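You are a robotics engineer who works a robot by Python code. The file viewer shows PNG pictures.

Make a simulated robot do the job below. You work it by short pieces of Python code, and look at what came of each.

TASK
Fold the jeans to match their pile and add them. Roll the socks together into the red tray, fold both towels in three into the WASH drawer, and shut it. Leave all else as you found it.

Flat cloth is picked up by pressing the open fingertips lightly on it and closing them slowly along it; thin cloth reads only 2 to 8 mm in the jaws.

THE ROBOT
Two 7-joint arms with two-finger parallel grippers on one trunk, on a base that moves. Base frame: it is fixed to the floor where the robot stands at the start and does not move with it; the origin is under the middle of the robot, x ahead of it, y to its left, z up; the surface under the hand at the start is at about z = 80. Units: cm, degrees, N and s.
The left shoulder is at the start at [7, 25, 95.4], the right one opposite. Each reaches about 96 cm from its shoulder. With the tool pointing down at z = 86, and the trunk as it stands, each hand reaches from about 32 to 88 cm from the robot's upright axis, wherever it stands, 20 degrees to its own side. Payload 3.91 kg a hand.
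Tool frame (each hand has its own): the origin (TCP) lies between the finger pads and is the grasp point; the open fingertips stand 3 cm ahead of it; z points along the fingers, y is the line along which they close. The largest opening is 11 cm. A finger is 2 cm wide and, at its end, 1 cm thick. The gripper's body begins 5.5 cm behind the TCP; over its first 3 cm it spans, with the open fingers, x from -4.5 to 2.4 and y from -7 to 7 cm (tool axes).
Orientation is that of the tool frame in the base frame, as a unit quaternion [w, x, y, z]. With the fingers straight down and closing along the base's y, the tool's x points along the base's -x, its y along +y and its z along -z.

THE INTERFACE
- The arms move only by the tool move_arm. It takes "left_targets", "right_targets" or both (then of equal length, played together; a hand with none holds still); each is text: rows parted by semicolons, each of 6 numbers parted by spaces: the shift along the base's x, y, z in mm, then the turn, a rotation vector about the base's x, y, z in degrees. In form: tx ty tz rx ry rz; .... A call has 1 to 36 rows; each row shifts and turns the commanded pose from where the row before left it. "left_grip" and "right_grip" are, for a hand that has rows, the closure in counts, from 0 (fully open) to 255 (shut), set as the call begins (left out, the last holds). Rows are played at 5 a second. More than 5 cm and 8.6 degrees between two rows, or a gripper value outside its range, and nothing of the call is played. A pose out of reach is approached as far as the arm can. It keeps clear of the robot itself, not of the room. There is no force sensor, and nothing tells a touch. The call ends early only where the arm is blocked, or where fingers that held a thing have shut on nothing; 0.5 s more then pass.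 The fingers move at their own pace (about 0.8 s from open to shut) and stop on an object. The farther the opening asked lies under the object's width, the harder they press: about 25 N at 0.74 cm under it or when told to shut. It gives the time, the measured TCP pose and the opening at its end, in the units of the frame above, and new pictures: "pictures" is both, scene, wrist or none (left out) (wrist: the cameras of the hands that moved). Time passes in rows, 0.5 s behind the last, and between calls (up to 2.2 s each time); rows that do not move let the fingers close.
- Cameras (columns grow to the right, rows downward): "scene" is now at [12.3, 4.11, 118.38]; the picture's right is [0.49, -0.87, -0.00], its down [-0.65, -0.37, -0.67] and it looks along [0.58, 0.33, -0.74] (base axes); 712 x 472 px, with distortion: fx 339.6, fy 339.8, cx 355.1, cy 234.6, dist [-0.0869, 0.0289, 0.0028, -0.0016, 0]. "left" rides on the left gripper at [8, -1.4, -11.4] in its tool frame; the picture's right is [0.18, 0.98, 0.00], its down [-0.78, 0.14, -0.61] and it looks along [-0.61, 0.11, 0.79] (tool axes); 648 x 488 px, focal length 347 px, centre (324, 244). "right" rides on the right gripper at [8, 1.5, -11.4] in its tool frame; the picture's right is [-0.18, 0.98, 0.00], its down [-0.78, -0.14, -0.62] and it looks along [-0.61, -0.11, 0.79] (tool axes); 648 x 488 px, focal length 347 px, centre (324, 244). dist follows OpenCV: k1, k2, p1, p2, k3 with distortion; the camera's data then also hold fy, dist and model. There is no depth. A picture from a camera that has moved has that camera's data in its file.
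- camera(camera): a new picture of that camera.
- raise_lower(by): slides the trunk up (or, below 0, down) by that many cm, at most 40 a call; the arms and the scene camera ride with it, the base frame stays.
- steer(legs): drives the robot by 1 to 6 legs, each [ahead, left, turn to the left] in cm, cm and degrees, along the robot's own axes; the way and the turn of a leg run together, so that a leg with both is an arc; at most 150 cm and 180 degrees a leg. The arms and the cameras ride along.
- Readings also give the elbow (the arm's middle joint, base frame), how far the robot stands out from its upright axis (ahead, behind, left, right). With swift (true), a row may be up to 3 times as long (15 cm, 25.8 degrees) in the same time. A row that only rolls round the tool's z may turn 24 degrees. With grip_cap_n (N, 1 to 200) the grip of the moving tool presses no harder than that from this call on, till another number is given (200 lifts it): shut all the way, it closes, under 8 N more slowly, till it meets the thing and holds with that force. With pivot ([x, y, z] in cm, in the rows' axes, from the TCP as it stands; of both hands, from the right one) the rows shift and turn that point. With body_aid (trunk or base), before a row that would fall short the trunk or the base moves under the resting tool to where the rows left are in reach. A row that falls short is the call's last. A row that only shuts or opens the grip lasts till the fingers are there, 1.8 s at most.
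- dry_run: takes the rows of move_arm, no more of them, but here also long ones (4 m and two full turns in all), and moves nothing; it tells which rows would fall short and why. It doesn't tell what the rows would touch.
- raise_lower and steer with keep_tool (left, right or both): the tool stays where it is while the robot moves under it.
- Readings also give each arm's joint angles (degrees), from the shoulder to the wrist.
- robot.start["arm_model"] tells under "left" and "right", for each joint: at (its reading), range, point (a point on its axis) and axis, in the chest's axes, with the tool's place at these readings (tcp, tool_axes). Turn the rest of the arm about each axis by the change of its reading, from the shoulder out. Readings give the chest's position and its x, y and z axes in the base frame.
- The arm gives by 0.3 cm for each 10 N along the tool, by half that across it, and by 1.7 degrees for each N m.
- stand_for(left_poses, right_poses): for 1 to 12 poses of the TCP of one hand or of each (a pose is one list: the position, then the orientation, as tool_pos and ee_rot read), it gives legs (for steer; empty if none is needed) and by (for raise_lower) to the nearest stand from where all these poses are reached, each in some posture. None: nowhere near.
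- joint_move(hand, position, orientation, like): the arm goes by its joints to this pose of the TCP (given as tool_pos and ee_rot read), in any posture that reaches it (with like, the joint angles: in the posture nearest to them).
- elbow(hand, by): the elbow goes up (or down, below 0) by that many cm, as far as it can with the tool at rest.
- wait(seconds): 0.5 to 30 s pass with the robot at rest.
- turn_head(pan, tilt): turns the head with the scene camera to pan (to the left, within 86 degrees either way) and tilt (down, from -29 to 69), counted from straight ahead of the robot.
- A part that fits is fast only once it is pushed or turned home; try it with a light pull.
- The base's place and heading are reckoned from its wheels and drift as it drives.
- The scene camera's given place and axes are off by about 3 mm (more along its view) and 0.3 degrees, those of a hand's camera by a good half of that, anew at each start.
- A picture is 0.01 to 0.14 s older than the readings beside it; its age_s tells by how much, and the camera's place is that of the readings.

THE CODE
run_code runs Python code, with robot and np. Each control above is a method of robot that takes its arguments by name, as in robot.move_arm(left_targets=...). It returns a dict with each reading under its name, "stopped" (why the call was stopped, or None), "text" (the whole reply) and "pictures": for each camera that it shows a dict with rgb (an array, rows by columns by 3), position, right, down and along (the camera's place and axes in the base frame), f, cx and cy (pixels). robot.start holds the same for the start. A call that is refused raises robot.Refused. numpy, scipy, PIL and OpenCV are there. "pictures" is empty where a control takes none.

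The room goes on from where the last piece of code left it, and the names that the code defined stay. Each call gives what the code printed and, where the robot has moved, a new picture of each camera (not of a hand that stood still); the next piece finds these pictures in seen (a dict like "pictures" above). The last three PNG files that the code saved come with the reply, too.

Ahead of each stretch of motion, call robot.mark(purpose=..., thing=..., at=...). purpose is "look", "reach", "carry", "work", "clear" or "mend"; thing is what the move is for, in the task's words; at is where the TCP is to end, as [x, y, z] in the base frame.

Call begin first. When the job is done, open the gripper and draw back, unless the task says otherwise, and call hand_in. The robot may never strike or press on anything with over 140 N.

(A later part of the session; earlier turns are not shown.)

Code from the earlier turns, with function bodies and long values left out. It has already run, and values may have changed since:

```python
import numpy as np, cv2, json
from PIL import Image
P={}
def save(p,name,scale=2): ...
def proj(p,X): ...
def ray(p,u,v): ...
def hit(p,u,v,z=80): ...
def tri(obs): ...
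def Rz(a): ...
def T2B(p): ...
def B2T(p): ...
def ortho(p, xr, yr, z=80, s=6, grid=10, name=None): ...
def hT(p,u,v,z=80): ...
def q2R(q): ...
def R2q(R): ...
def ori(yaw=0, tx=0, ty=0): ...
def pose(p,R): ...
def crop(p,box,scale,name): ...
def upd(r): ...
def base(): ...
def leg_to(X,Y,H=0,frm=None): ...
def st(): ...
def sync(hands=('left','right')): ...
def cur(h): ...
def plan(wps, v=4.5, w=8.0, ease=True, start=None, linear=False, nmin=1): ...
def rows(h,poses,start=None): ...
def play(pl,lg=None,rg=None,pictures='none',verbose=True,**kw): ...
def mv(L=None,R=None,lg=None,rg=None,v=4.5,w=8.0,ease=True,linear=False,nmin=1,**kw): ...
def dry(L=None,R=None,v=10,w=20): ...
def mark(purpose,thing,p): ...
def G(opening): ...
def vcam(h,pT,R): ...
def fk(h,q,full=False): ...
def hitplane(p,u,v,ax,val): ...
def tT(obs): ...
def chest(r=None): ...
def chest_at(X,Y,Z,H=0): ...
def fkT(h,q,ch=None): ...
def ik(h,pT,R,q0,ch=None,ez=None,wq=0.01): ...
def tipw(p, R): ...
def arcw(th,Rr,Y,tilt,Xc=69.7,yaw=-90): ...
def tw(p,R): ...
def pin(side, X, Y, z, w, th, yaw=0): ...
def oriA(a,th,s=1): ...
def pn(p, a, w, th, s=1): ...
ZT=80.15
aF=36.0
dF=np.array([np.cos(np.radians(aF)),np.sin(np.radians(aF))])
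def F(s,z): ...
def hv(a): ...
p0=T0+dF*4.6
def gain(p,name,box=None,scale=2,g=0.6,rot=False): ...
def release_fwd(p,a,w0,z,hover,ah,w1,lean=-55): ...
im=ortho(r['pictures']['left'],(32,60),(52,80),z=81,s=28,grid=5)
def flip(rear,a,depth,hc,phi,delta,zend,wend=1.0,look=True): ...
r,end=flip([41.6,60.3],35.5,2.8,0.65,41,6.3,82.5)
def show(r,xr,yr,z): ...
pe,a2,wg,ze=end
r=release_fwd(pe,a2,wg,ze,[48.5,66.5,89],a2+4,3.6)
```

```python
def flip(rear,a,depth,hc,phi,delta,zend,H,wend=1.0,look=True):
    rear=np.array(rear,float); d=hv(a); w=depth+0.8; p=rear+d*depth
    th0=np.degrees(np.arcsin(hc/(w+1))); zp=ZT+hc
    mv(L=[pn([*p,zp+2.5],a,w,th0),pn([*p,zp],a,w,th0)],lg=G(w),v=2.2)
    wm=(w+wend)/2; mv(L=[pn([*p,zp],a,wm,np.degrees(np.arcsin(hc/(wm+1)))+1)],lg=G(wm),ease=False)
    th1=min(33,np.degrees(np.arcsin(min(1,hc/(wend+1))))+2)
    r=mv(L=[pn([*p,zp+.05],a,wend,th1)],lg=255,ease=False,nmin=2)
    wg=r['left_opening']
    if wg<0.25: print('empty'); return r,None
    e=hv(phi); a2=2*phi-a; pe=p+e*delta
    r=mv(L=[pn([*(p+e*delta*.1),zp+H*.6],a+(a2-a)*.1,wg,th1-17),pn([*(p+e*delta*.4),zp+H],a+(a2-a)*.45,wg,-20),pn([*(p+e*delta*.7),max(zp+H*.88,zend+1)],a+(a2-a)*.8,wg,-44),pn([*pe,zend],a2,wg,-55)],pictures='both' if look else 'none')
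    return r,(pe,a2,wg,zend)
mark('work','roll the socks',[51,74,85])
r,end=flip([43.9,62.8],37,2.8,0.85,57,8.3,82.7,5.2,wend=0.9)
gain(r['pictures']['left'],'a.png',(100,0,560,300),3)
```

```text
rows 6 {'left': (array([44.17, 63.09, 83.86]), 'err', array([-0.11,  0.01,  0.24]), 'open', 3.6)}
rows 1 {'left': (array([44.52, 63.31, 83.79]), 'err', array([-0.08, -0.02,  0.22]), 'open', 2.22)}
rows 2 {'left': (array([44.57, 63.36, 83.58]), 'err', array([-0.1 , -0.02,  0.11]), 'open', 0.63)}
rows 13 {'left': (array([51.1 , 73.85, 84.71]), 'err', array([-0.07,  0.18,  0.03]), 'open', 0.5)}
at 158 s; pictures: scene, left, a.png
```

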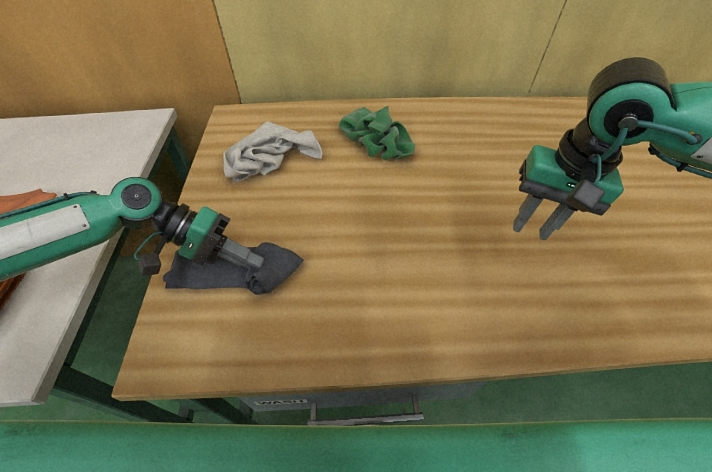

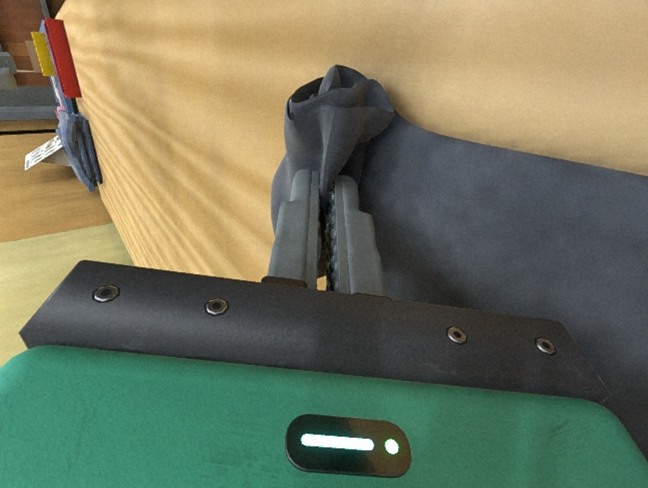

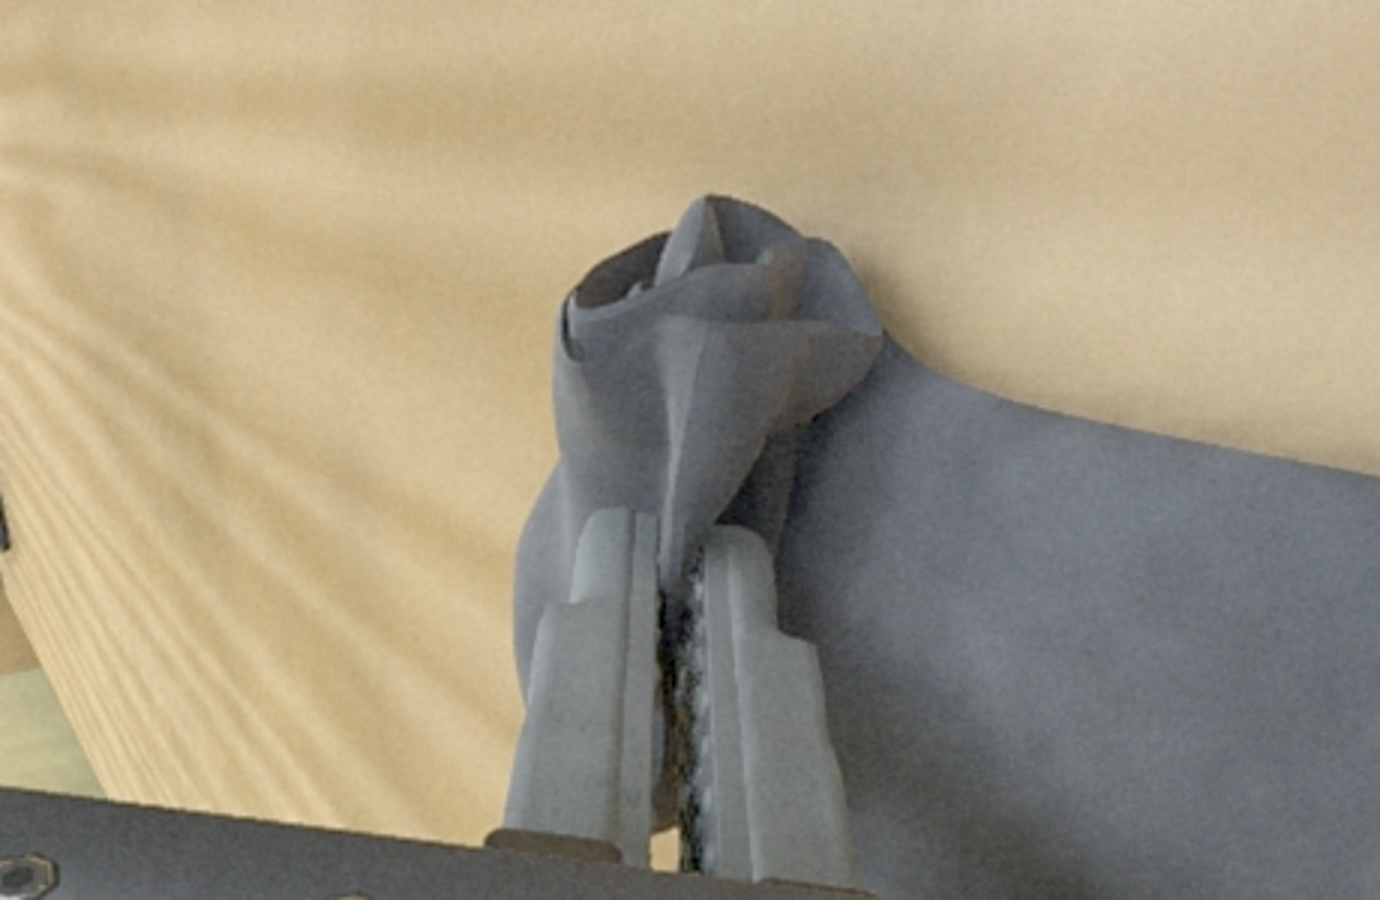

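```python
pe,a2,wg,ze=end
r=release_fwd(pe,a2,wg,ze,[51,71,90],a2-5,3.6); st()
show(r,(38,64),(58,94),81.5)
```

```text
rows 10 {'left': (array([50.27, 68.87, 92.64]), 'err', array([0.01, 0.13, 0.08]), 'open', 2.2)}
left [50.27 68.87 92.64] z [ 0.06  0.2  -0.98] y [0.3  0.93 0.21] open 2.2 q [94.5, 36.5, -93.8, 124.2, 88.3, -98.3, 71.4] elb [ 46.37 102.11 113.19]
right [48.03 28.05 96.95] z [ 0.    0.09 -1.  ] y [0.34 0.94 0.08] open 3.01 q [99.8, 65.0, -91.9, 127.8, -80.3, 88.4, -98.8] elb [ 27.98  -4.94 113.91]
base [ 4.6  56.43 -2.2 ] chest z 110.72 t 161.4 stopped None
at 161 s; pictures: scene, left, a.png, b.png
```

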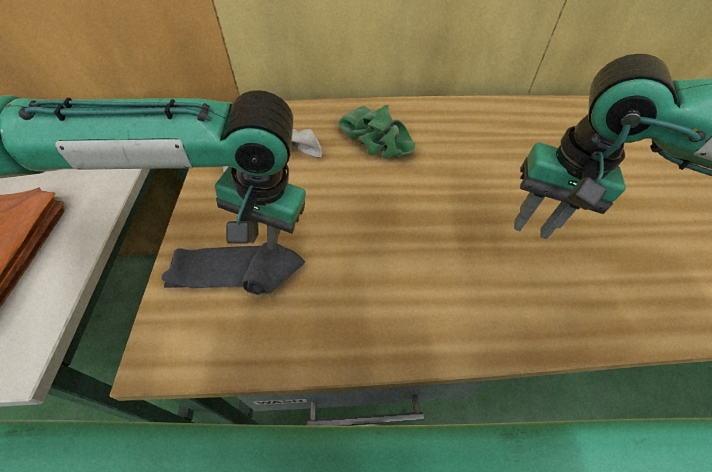

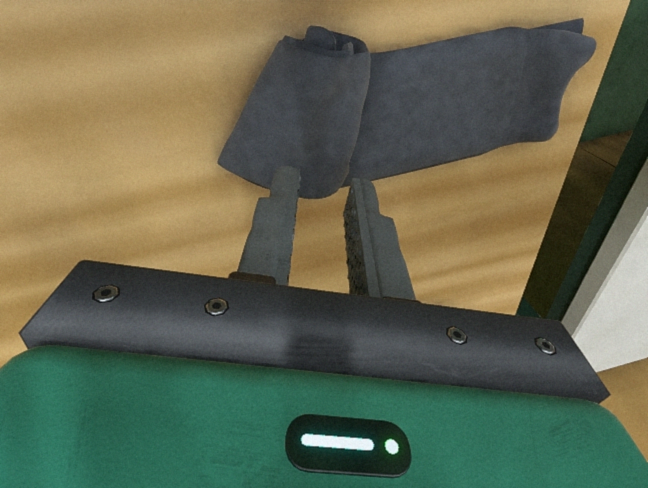

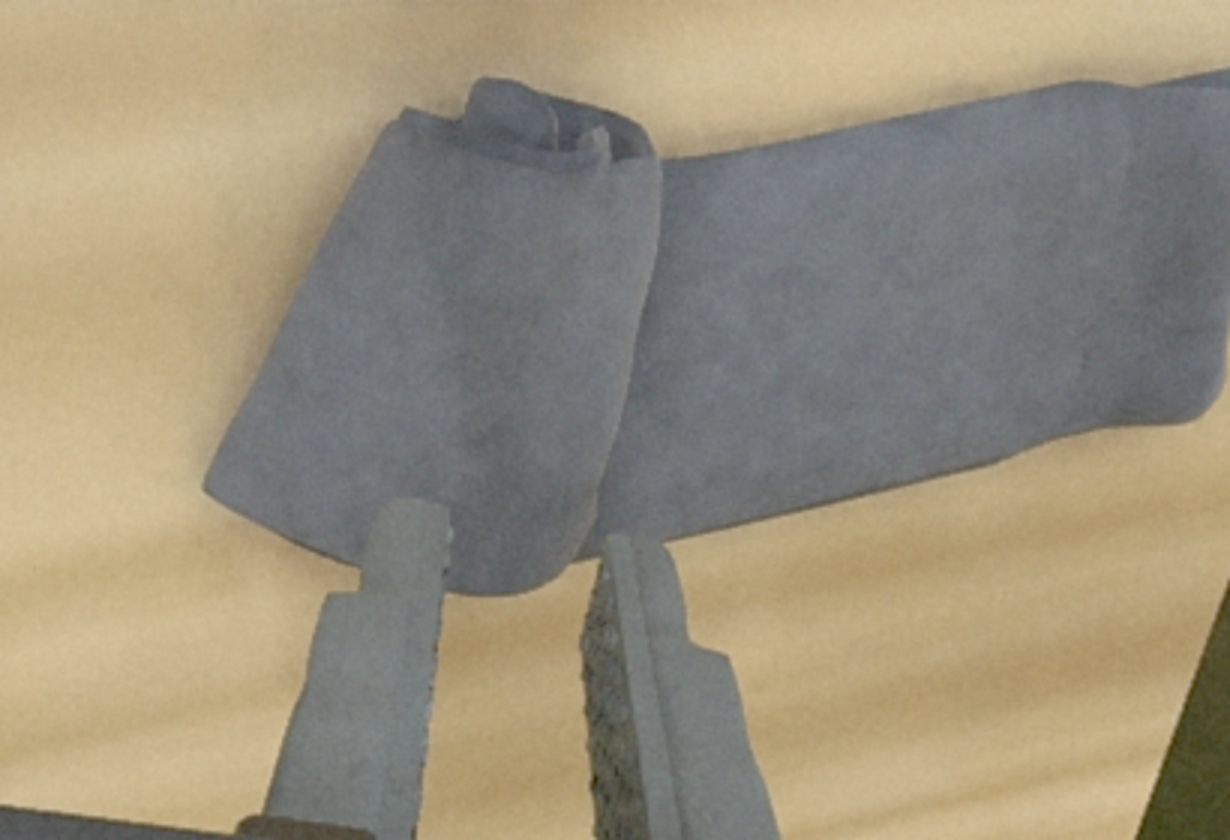

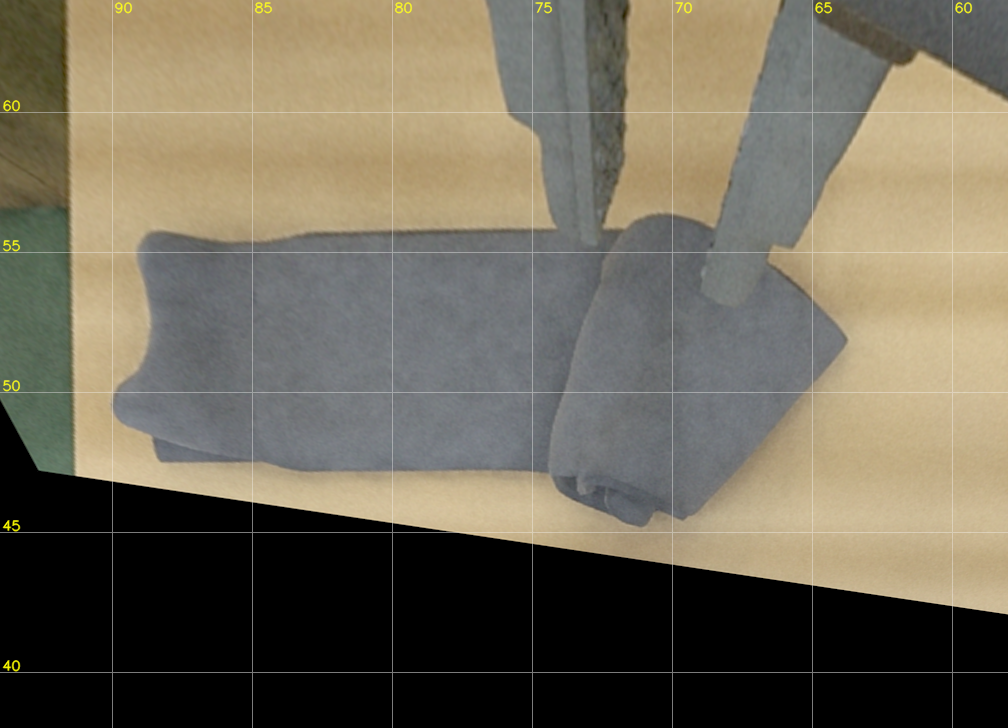

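```python
mark('work','roll the socks',[52,80.5,85.3])
r,end=flip([49.1,66.3],55,3.6,1.1,82,9.2,83.1,5.6,wend=1.2)
gain(r['pictures']['left'],'c.png',(100,0,560,300),3)
```

```text
rows 6 {'left': (array([49.48, 67.02, 84.01]), 'err', array([-0.1 ,  0.04,  0.27]), 'open', 4.42)}
rows 1 {'left': (array([49.81, 67.45, 83.93]), 'err', array([-0.07,  0.04,  0.25]), 'open', 2.63)}
rows 2 {'left': (array([49.87, 67.53, 83.69]), 'err', array([-0.09,  0.  ,  0.16]), 'open', 0.64)}
rows 15 {'left': (array([51.67, 80.67, 85.1 ]), 'err', array([-0.03,  0.16,  0.02]), 'open', 0.59)}
at 168 s; pictures: scene, left, c.png
```

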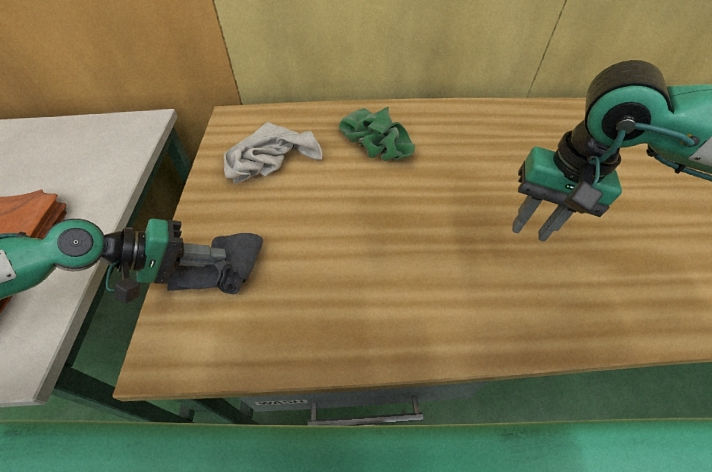

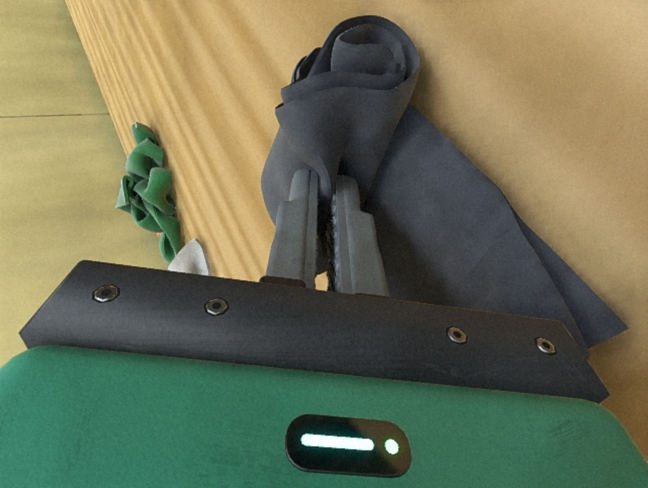

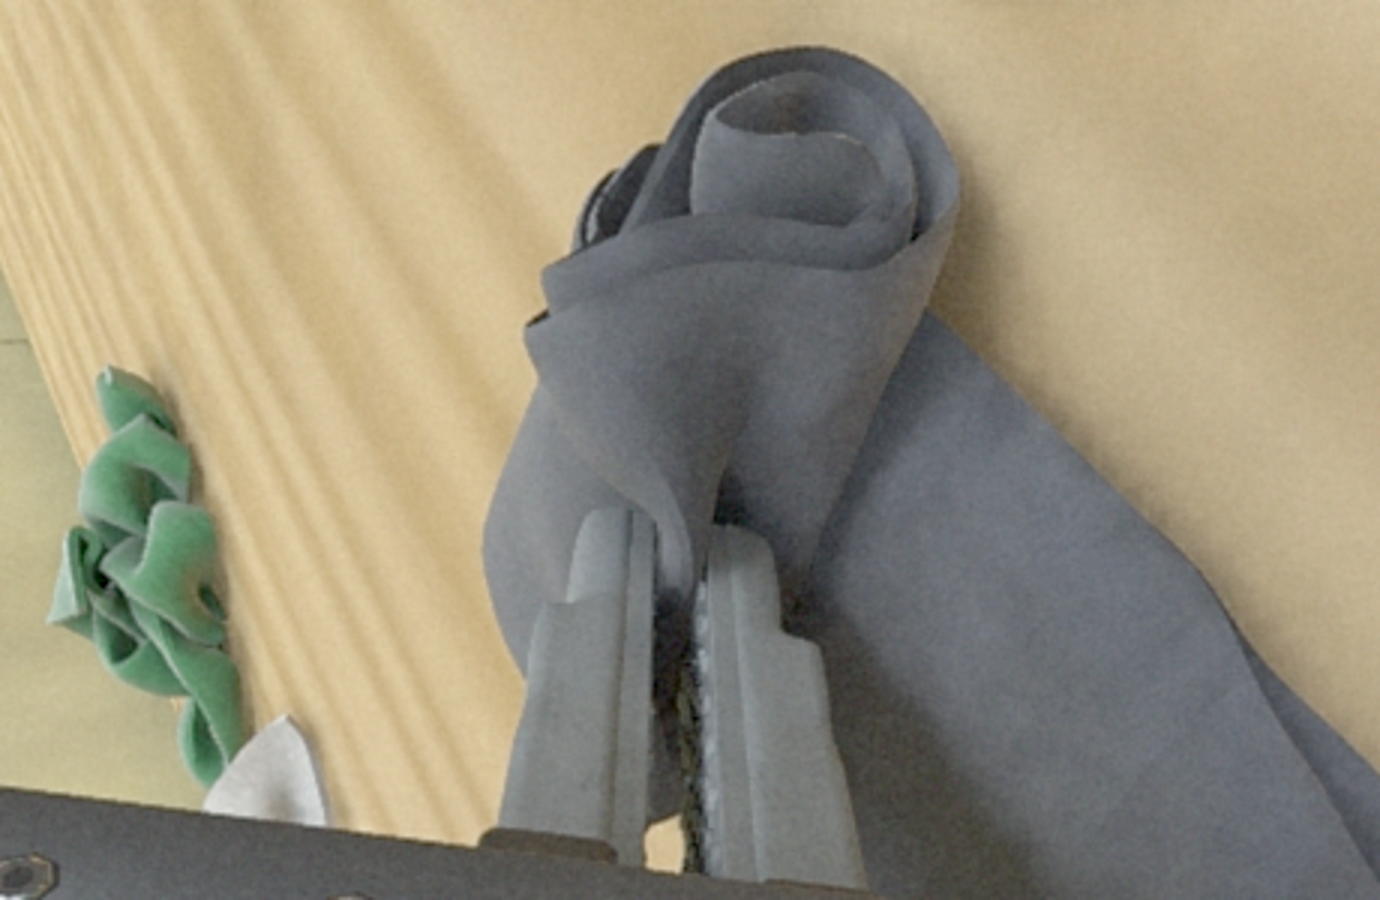

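```python
pe,a2,wg,ze=end
pe=pe+hv(90)*2.2; a2=100; ze=82.6
mv(L=[pn([*pe,ze],a2,wg,-55)],v=1.5)
r=release_fwd(pe,a2,wg,ze,[52,79,90],88,3.6); st()
show(r,(38,64),(62,96),81.5)
```

```text
rows 2 {'left': (array([52.02, 82.91, 84.58]), 'err', array([-0.03,  0.11, -0.  ]), 'open', 0.59)}
rows 11 {'left': (array([51.86, 76.68, 92.61]), 'err', array([-0.06,  0.06,  0.05]), 'open', 2.2)}
left [51.86 76.68 92.61] z [ 0.01  0.21 -0.98] y [0.04 0.98 0.21] open 2.2 q [90.4, 48.2, -90.5, 124.0, 86.9, -101.1, 75.4] elb [ 41.47 108.57 111.61]
right [48.06 28.05 96.92] z [ 0.    0.09 -1.  ] y [0.34 0.94 0.08] open 3.01 q [99.2, 65.1, -92.3, 128.0, -81.2, 87.8, -98.8] elb [ 27.98  -4.94 114.31]
base [ 4.6  56.43 -2.2 ] chest z 111.37 t 173.2 stopped None
at 173 s; pictures: scene, left, a.png, b.png
```

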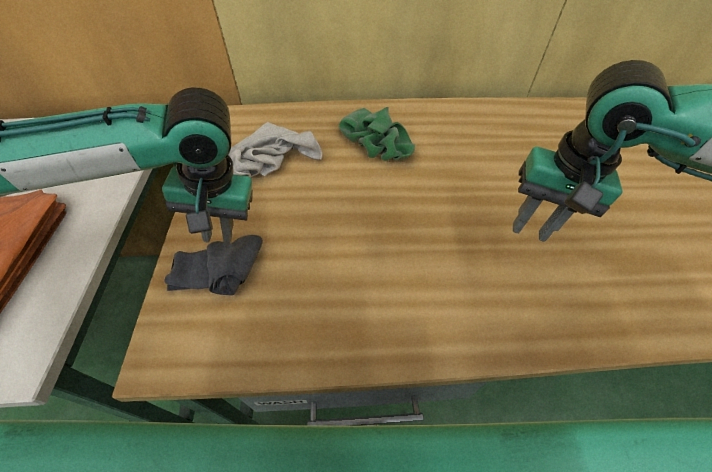

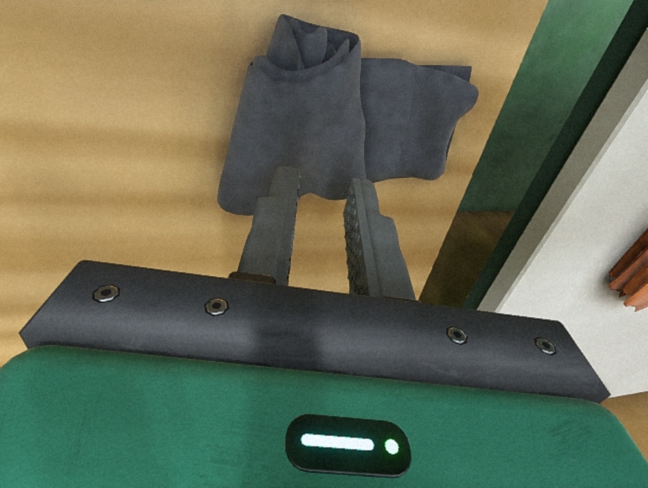

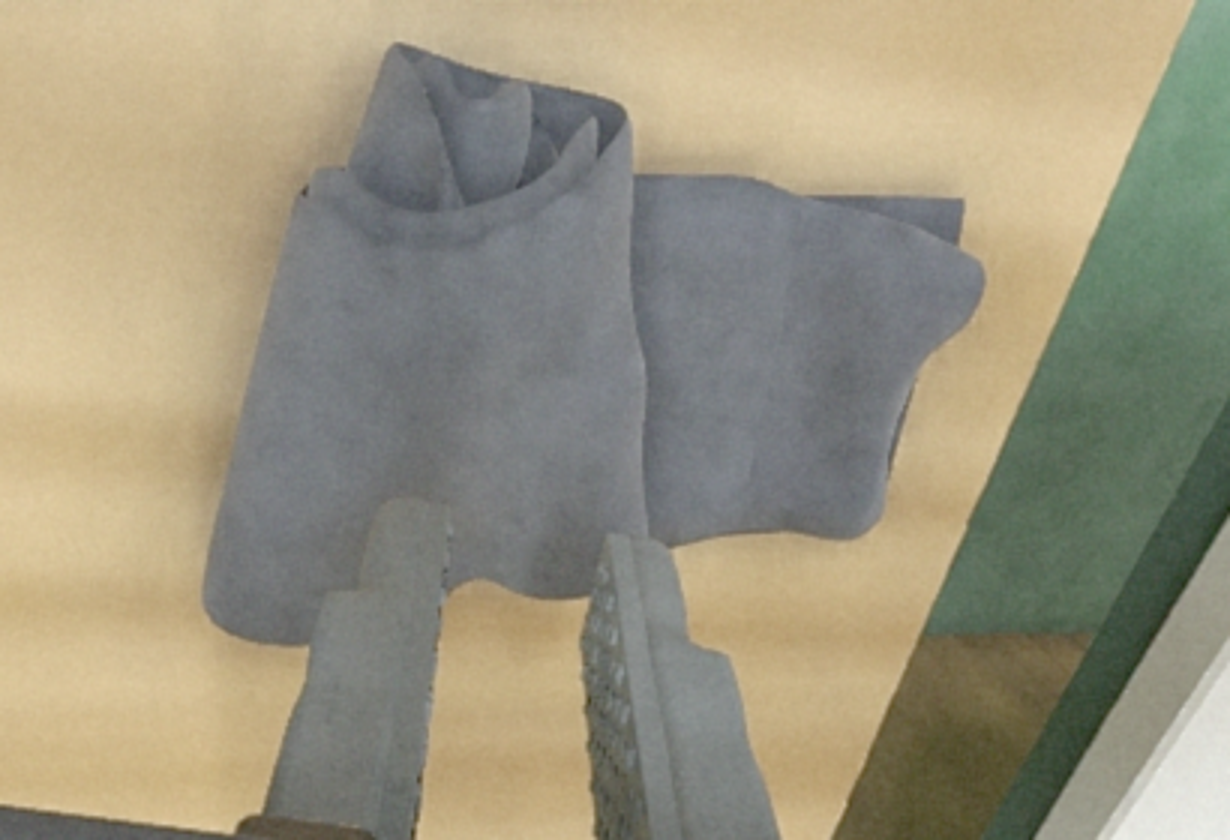

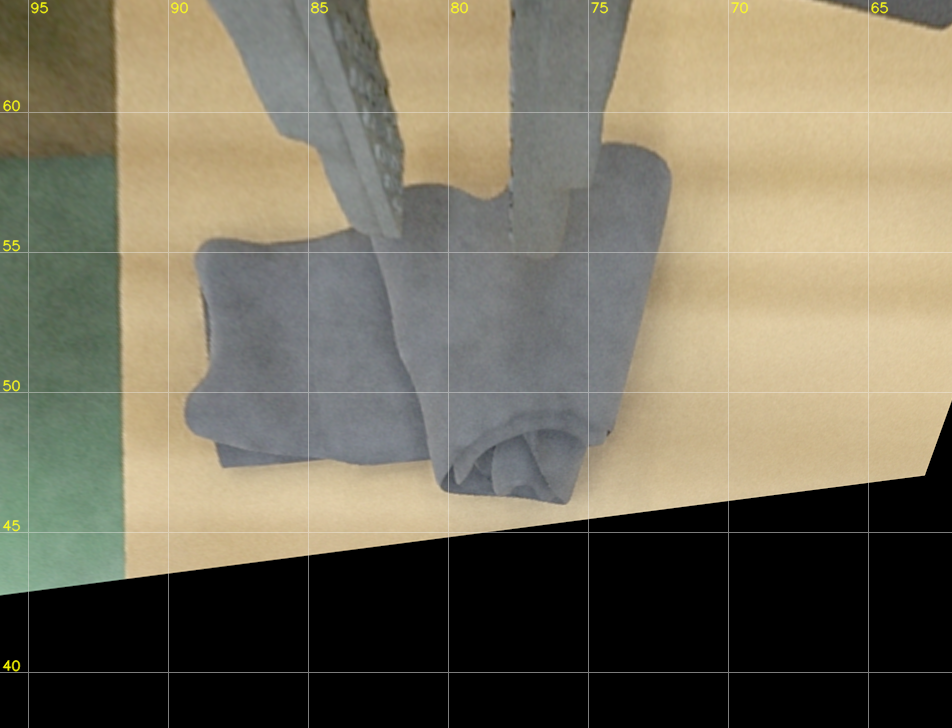

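```python
mark('work','roll the socks',[52,89,85.5])
r,end=flip([52,73.5],85,4.2,1.4,90,8.6,83.3,5.4,wend=1.5)
gain(r['pictures']['left'],'c.png',(100,0,560,300),3)
```

```text
rows 6 {'left': (array([52.03, 74.64, 84.01]), 'err', array([-0.06,  0.08,  0.13]), 'open', 5.02)}
rows 1 {'left': (array([52.07, 75.18, 83.94]), 'err', array([-0.07,  0.05,  0.14]), 'open', 3.25)}
rows 2 {'left': (array([52.09, 75.4 , 83.9 ]), 'err', array([-0.08, -0.03,  0.19]), 'open', 1.26)}
rows 13 {'left': (array([52.1 , 88.45, 85.53]), 'err', array([-0.09,  0.07, -0.01]), 'open', 1.21)}
at 180 s; pictures: scene, left, c.png
```

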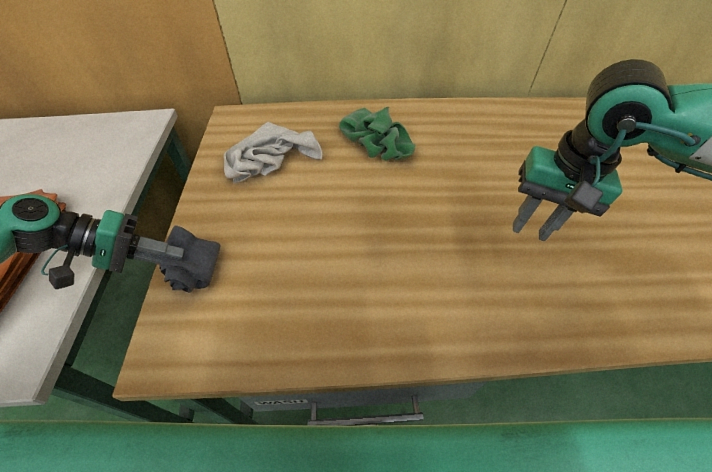

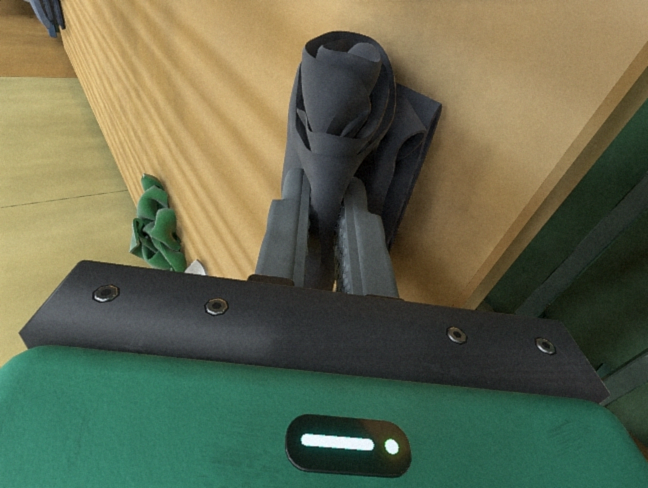

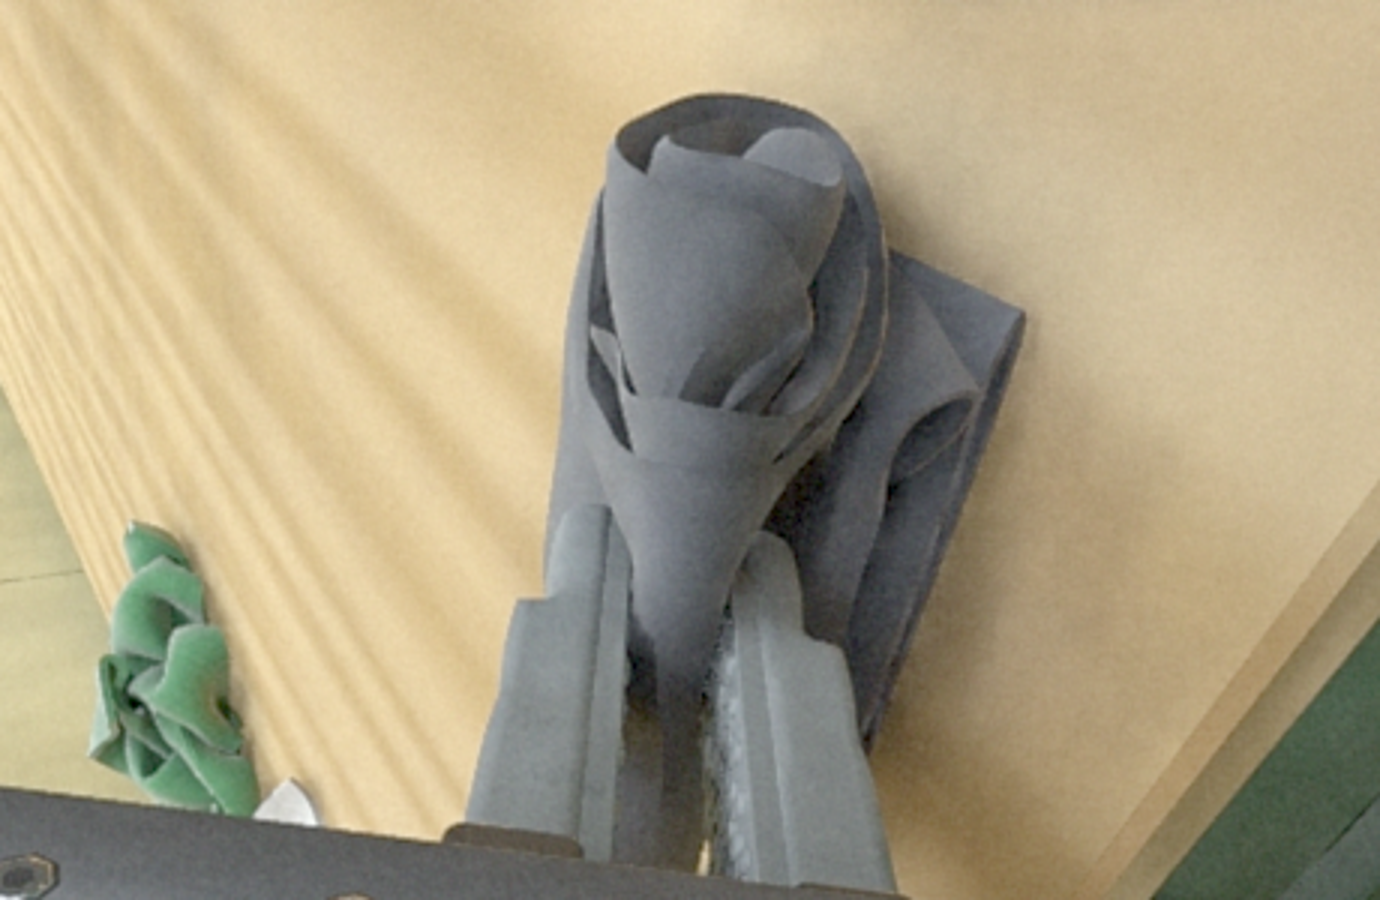

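```python
pe,a2,wg,ze=end
d=hv(a2); wo=wg+1.6
mv(L=[pn([*pe,ze],a2,wo,-55)],lg=G(wo),ease=False,verbose=False)
r=mv(L=[pn([*(pe+d*3.5),ze+1.2],a2,wo,-52),pn([*(pe+d*4),ze+5.5],a2,wo,-30),([53.5,85,94],ori(0,0,0))],pictures='both'); st()
show(r,(38,66),(70,98),82)
```

```text
rows 9 {'left': (array([53.4 , 85.02, 94.11]), 'err', array([-0.1 ,  0.02,  0.11]), 'open', 2.81)}
left [53.4  85.02 94.11] z [ 0.  0. -1.] y [0. 1. 0.] open 2.81 q [92.8, 64.8, -90.3, 122.1, 91.9, -91.1, 59.1] elb [ 32.38 115.71 112.4 ]
right [48.03 28.11 96.97] z [ 0.    0.09 -1.  ] y [0.34 0.94 0.08] open 3.01 q [99.1, 65.1, -92.4, 127.9, -81.2, 87.7, -98.8] elb [ 27.96  -4.94 114.31]
base [ 4.6  56.43 -2.2 ] chest z 111.44 t 183.7 stopped None
at 184 s; pictures: scene, left, a.png, b.png
```

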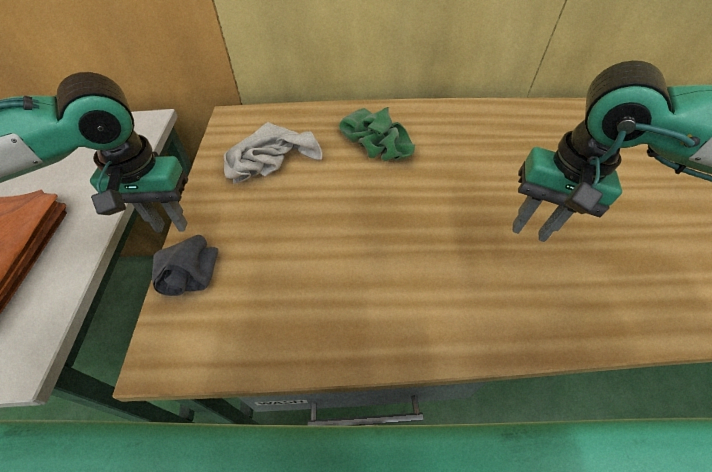

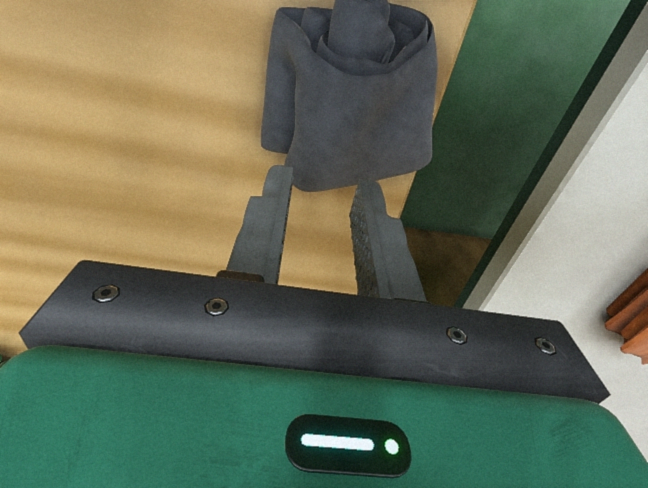

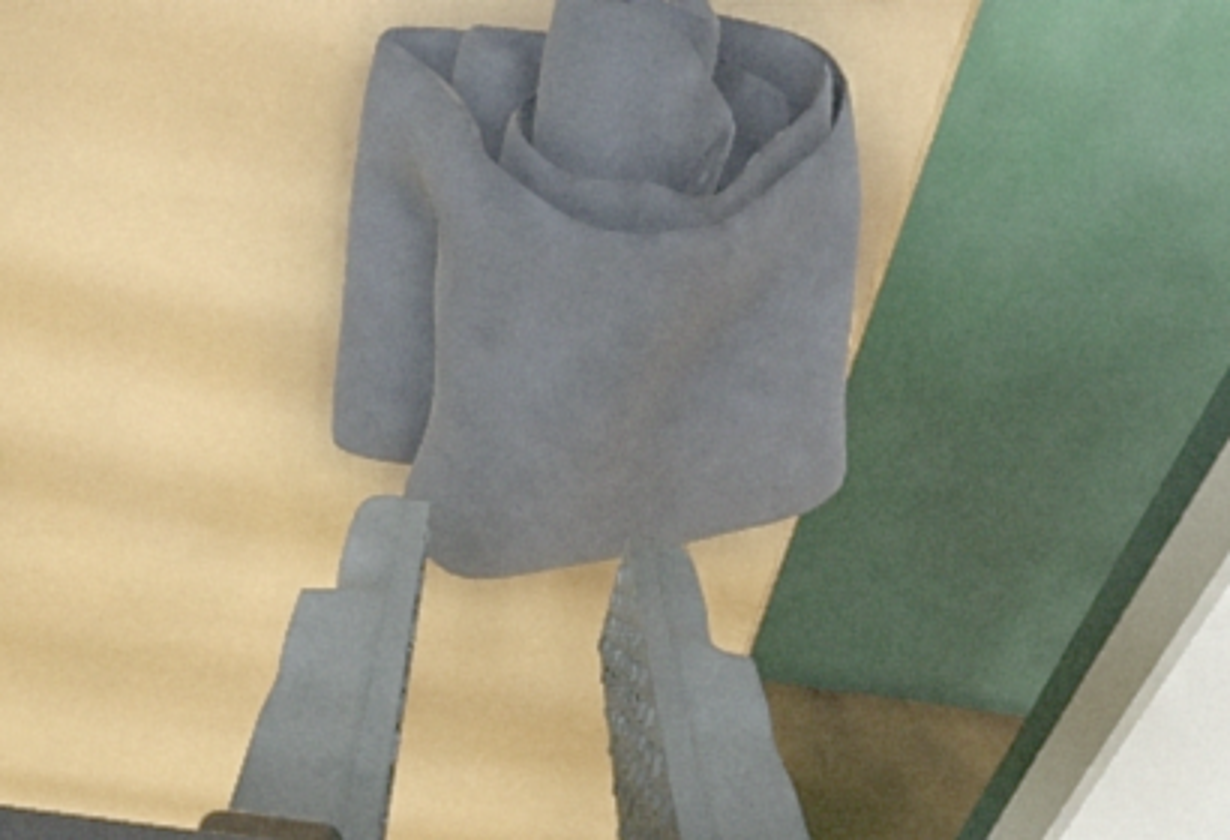

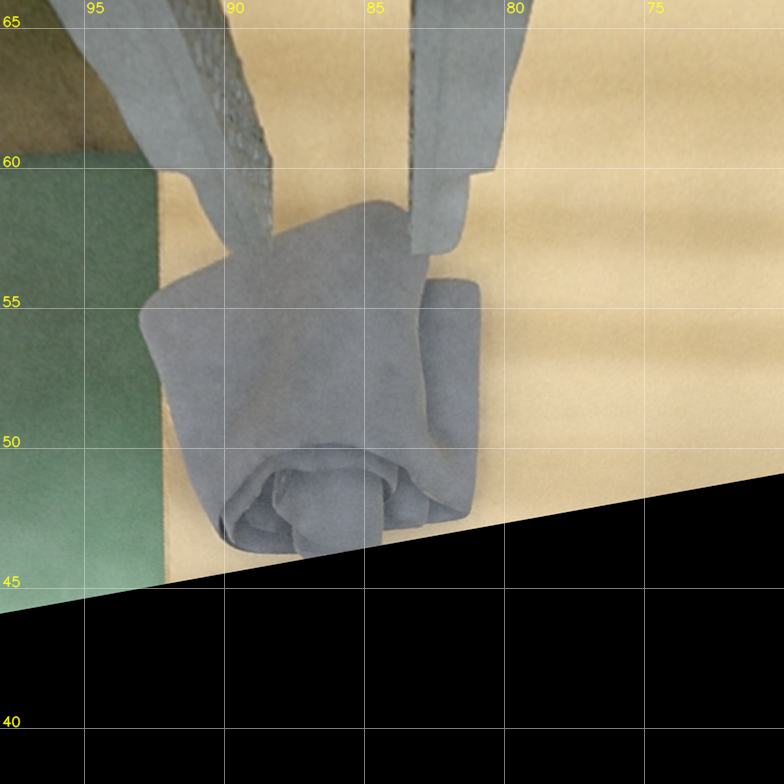

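```python
mark('reach','rolled socks',[51.3,86,83.4])
r=mv(L=[([51.3,86.8,89],ori(5,0,0))],lg=0,nmin=4)
r=mv(L=[([51.3,86.6,86],None),([51.3,86.0,83.35],None)],v=1.5,pictures='wrist')
gain(r['pictures']['left'],'a.png',None,2)
mark('work','grasp the rolled socks',[51.3,85.5,83.4])
r=mv(L=[([51.3,85.6,83.35],None)],lg=G(6.5),nmin=2,ease=False,grip_cap_n=10)
r=mv(L=[([51.3,85.5,83.35],None)],lg=255,nmin=3,ease=False,pictures='wrist')
gain(r['pictures']['left'],'b.png',None,2)
```

```text
rows 4 {'left': (array([51.27, 86.84, 89.12]), 'err', array([-0.03,  0.04,  0.12]), 'open', 10.96)}
rows 5 {'left': (array([51.28, 86.14, 83.43]), 'err', array([-0.02,  0.14,  0.08]), 'open', 10.96)}
rows 2 {'left': (array([51.25, 85.69, 83.44]), 'err', array([-0.05,  0.09,  0.09]), 'open', 9.51)}
rows 3 {'left': (array([51.21, 85.62, 83.47]), 'err', array([-0.09,  0.12,  0.12]), 'open', 2.47)}
at 193 s; pictures: scene, left, a.png, b.png
```

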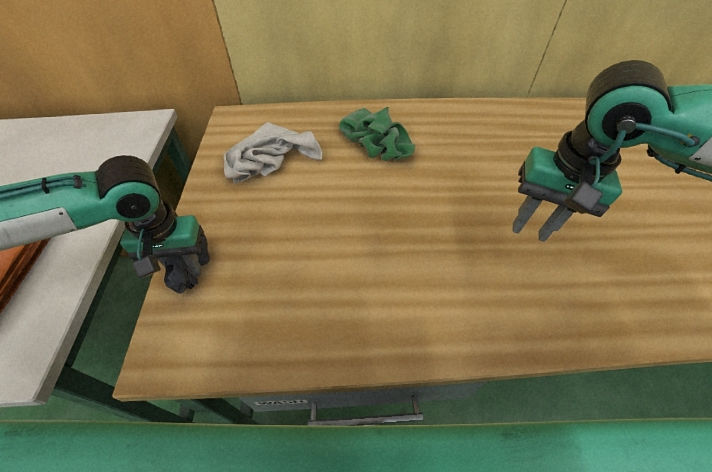

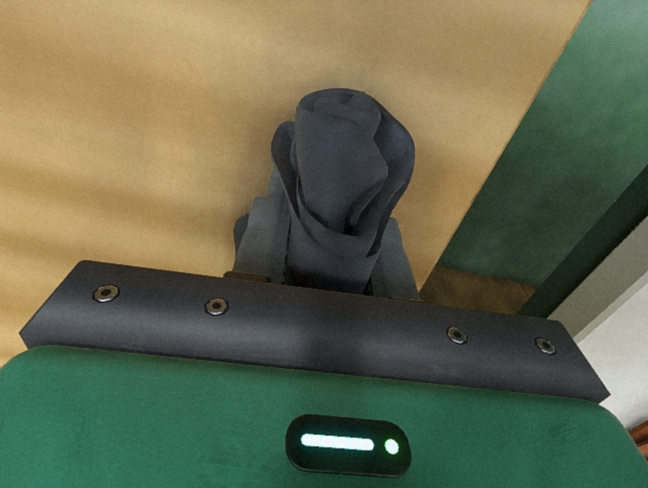

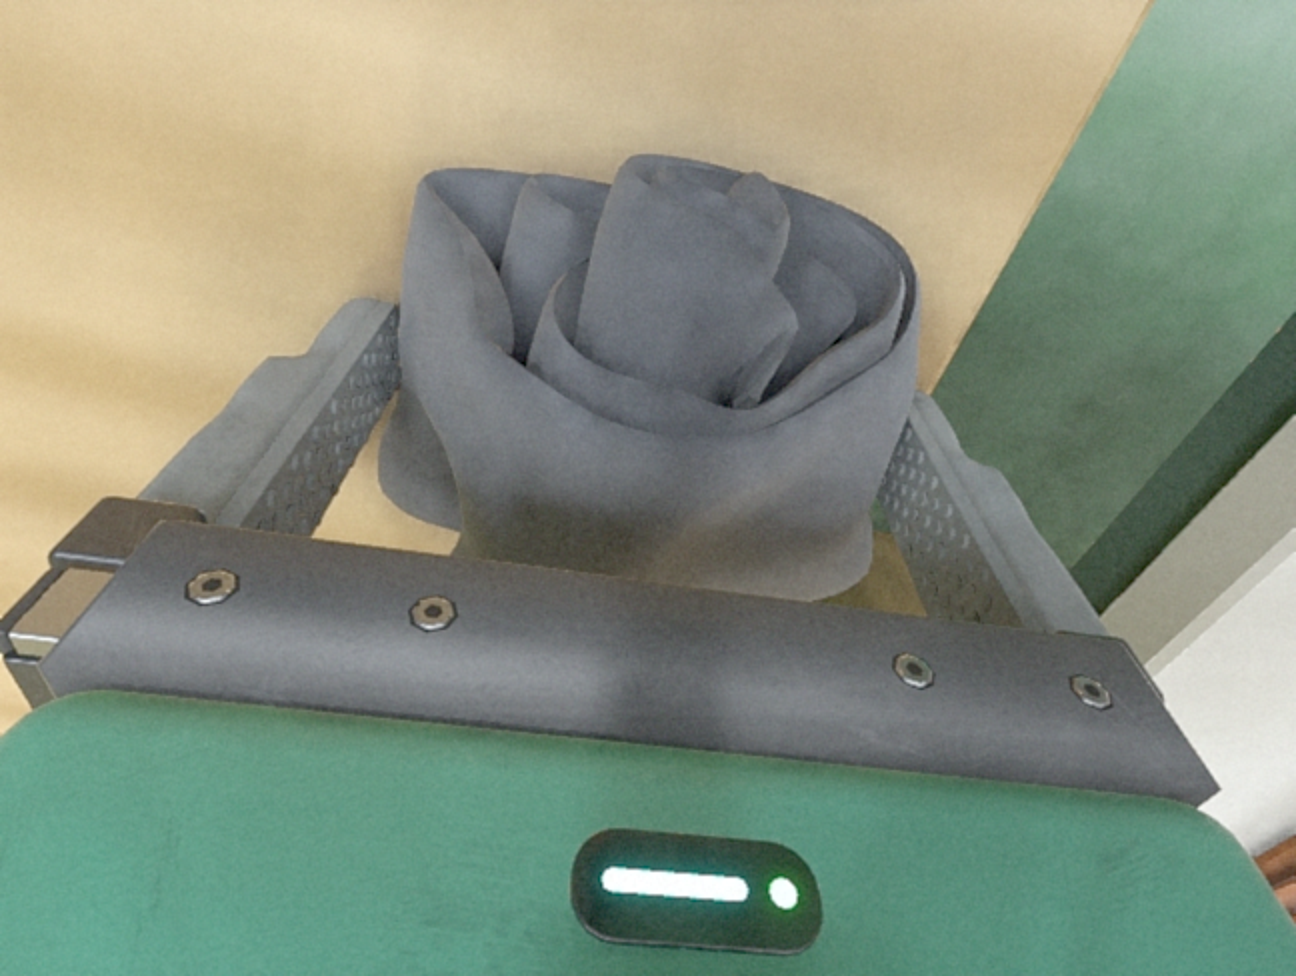

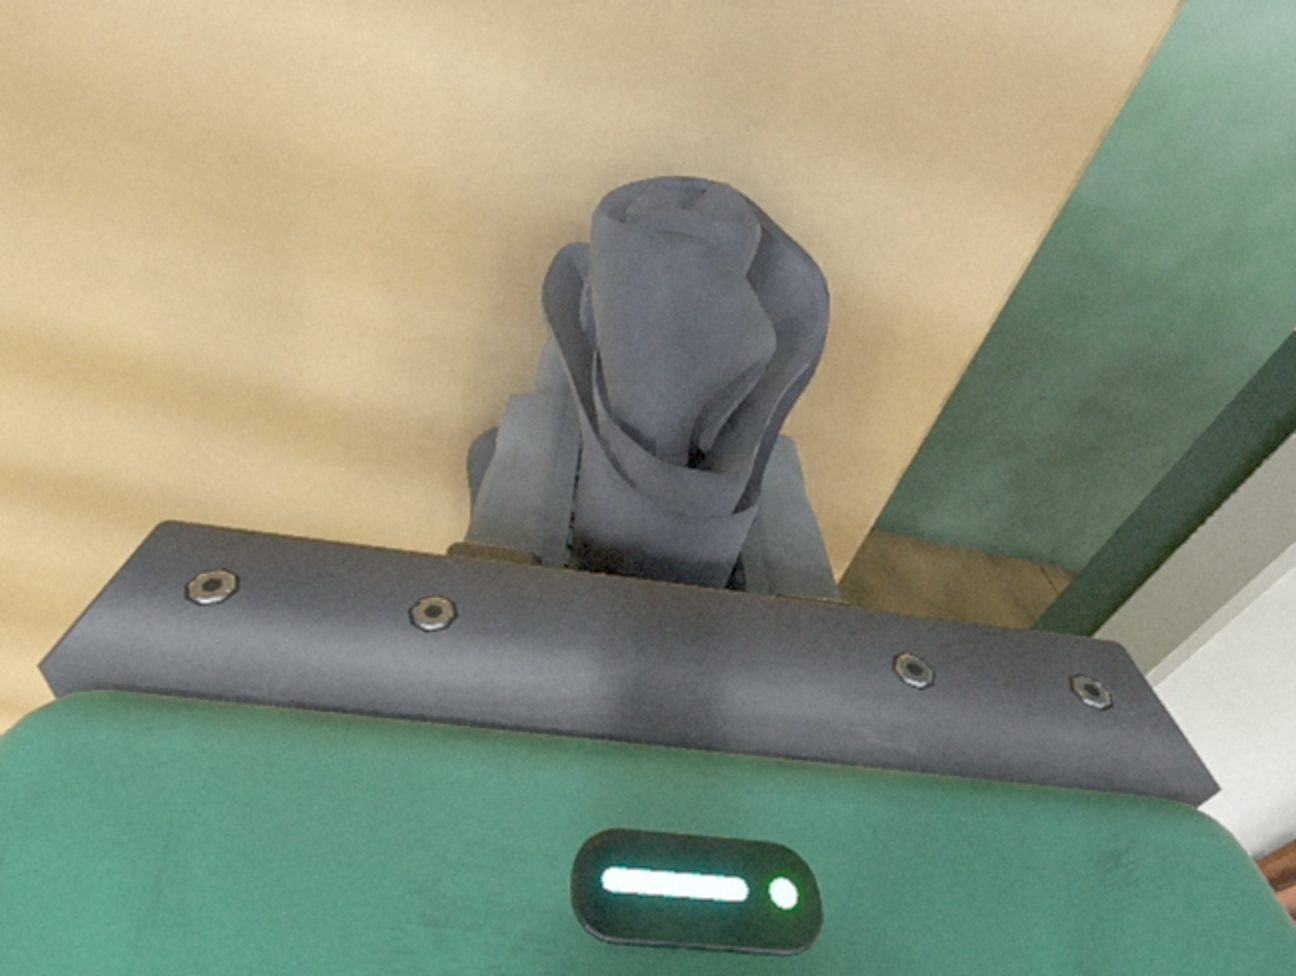

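```python
mark('carry','rolled socks',[48,-90,98])
r=mv(L=[([51.3,84.5,90],None),([51,70,97],ori(0,0,0)),([50,42,98],ori(-10,0,0))],R=[(None,None),([48,22,99],None),([48,10,101],None)],pictures='both'); st()
gain(r['pictures']['scene'],'a.png',(330,120,560,330),4)
if r['left_opening']>1.2:
    b=base(); r=upd(robot.steer(legs=[leg_to(2,-72,-1)])); sync(); st()
    P['s11']=r['pictures']['scene']; ortho(P['s11'],(25,100),(-130,-60),z=80,s=12,grid=5,name='b.png')
```

```text
rows 13 {'left': (array([49.96, 42.07, 98.01]), 'err', array([-0.04,  0.07,  0.01]), 'open', 2.38), 'right': (array([ 48.01,  10.02, 100.84]), 'err', array([ 0.01,  0.02, -0.16]), 'open', 3.01)}
left [49.96 42.07 98.01] z [-0.  0. -1.] y [0.17 0.98 0.  ] open 2.38 q [97.1, 2.2, -88.3, 97.0, 97.1, -91.1, 86.9] elb [ 52.08  79.28 116.29]
right [ 48.01  10.02 100.84] z [ 0.    0.09 -1.  ] y [0.34 0.94 0.08] open 3.01 q [101.7, 83.7, -88.3, 116.5, -78.9, 98.4, -127.6] elb [ 15.59  -8.62 112.61]
base [ 4.61 56.42 -2.2 ] chest z 111.19 t 196.7 stopped None
left [ 47.19 -84.16  98.01] z [-0.  0. -1.] y [0.17 0.99 0.  ] open 2.38 q [97.2, 2.2, -88.2, 97.0, 97.2, -91.1, 86.9] elb [ 49.06 -46.91 116.3 ]
right [  45.43 -116.31  100.84] z [ 0.    0.09 -1.  ] y [0.33 0.94 0.08] open 3.01 q [101.7, 83.7, -88.3, 116.3, -78.8, 98.5, -128.2] elb [  13.15 -135.07  112.59]
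base [  1.89 -70.09  -1.4 ] chest z 111.18 t 229.3 stopped None
at 229 s; pictures: scene, right, left, a.png, b.png
```

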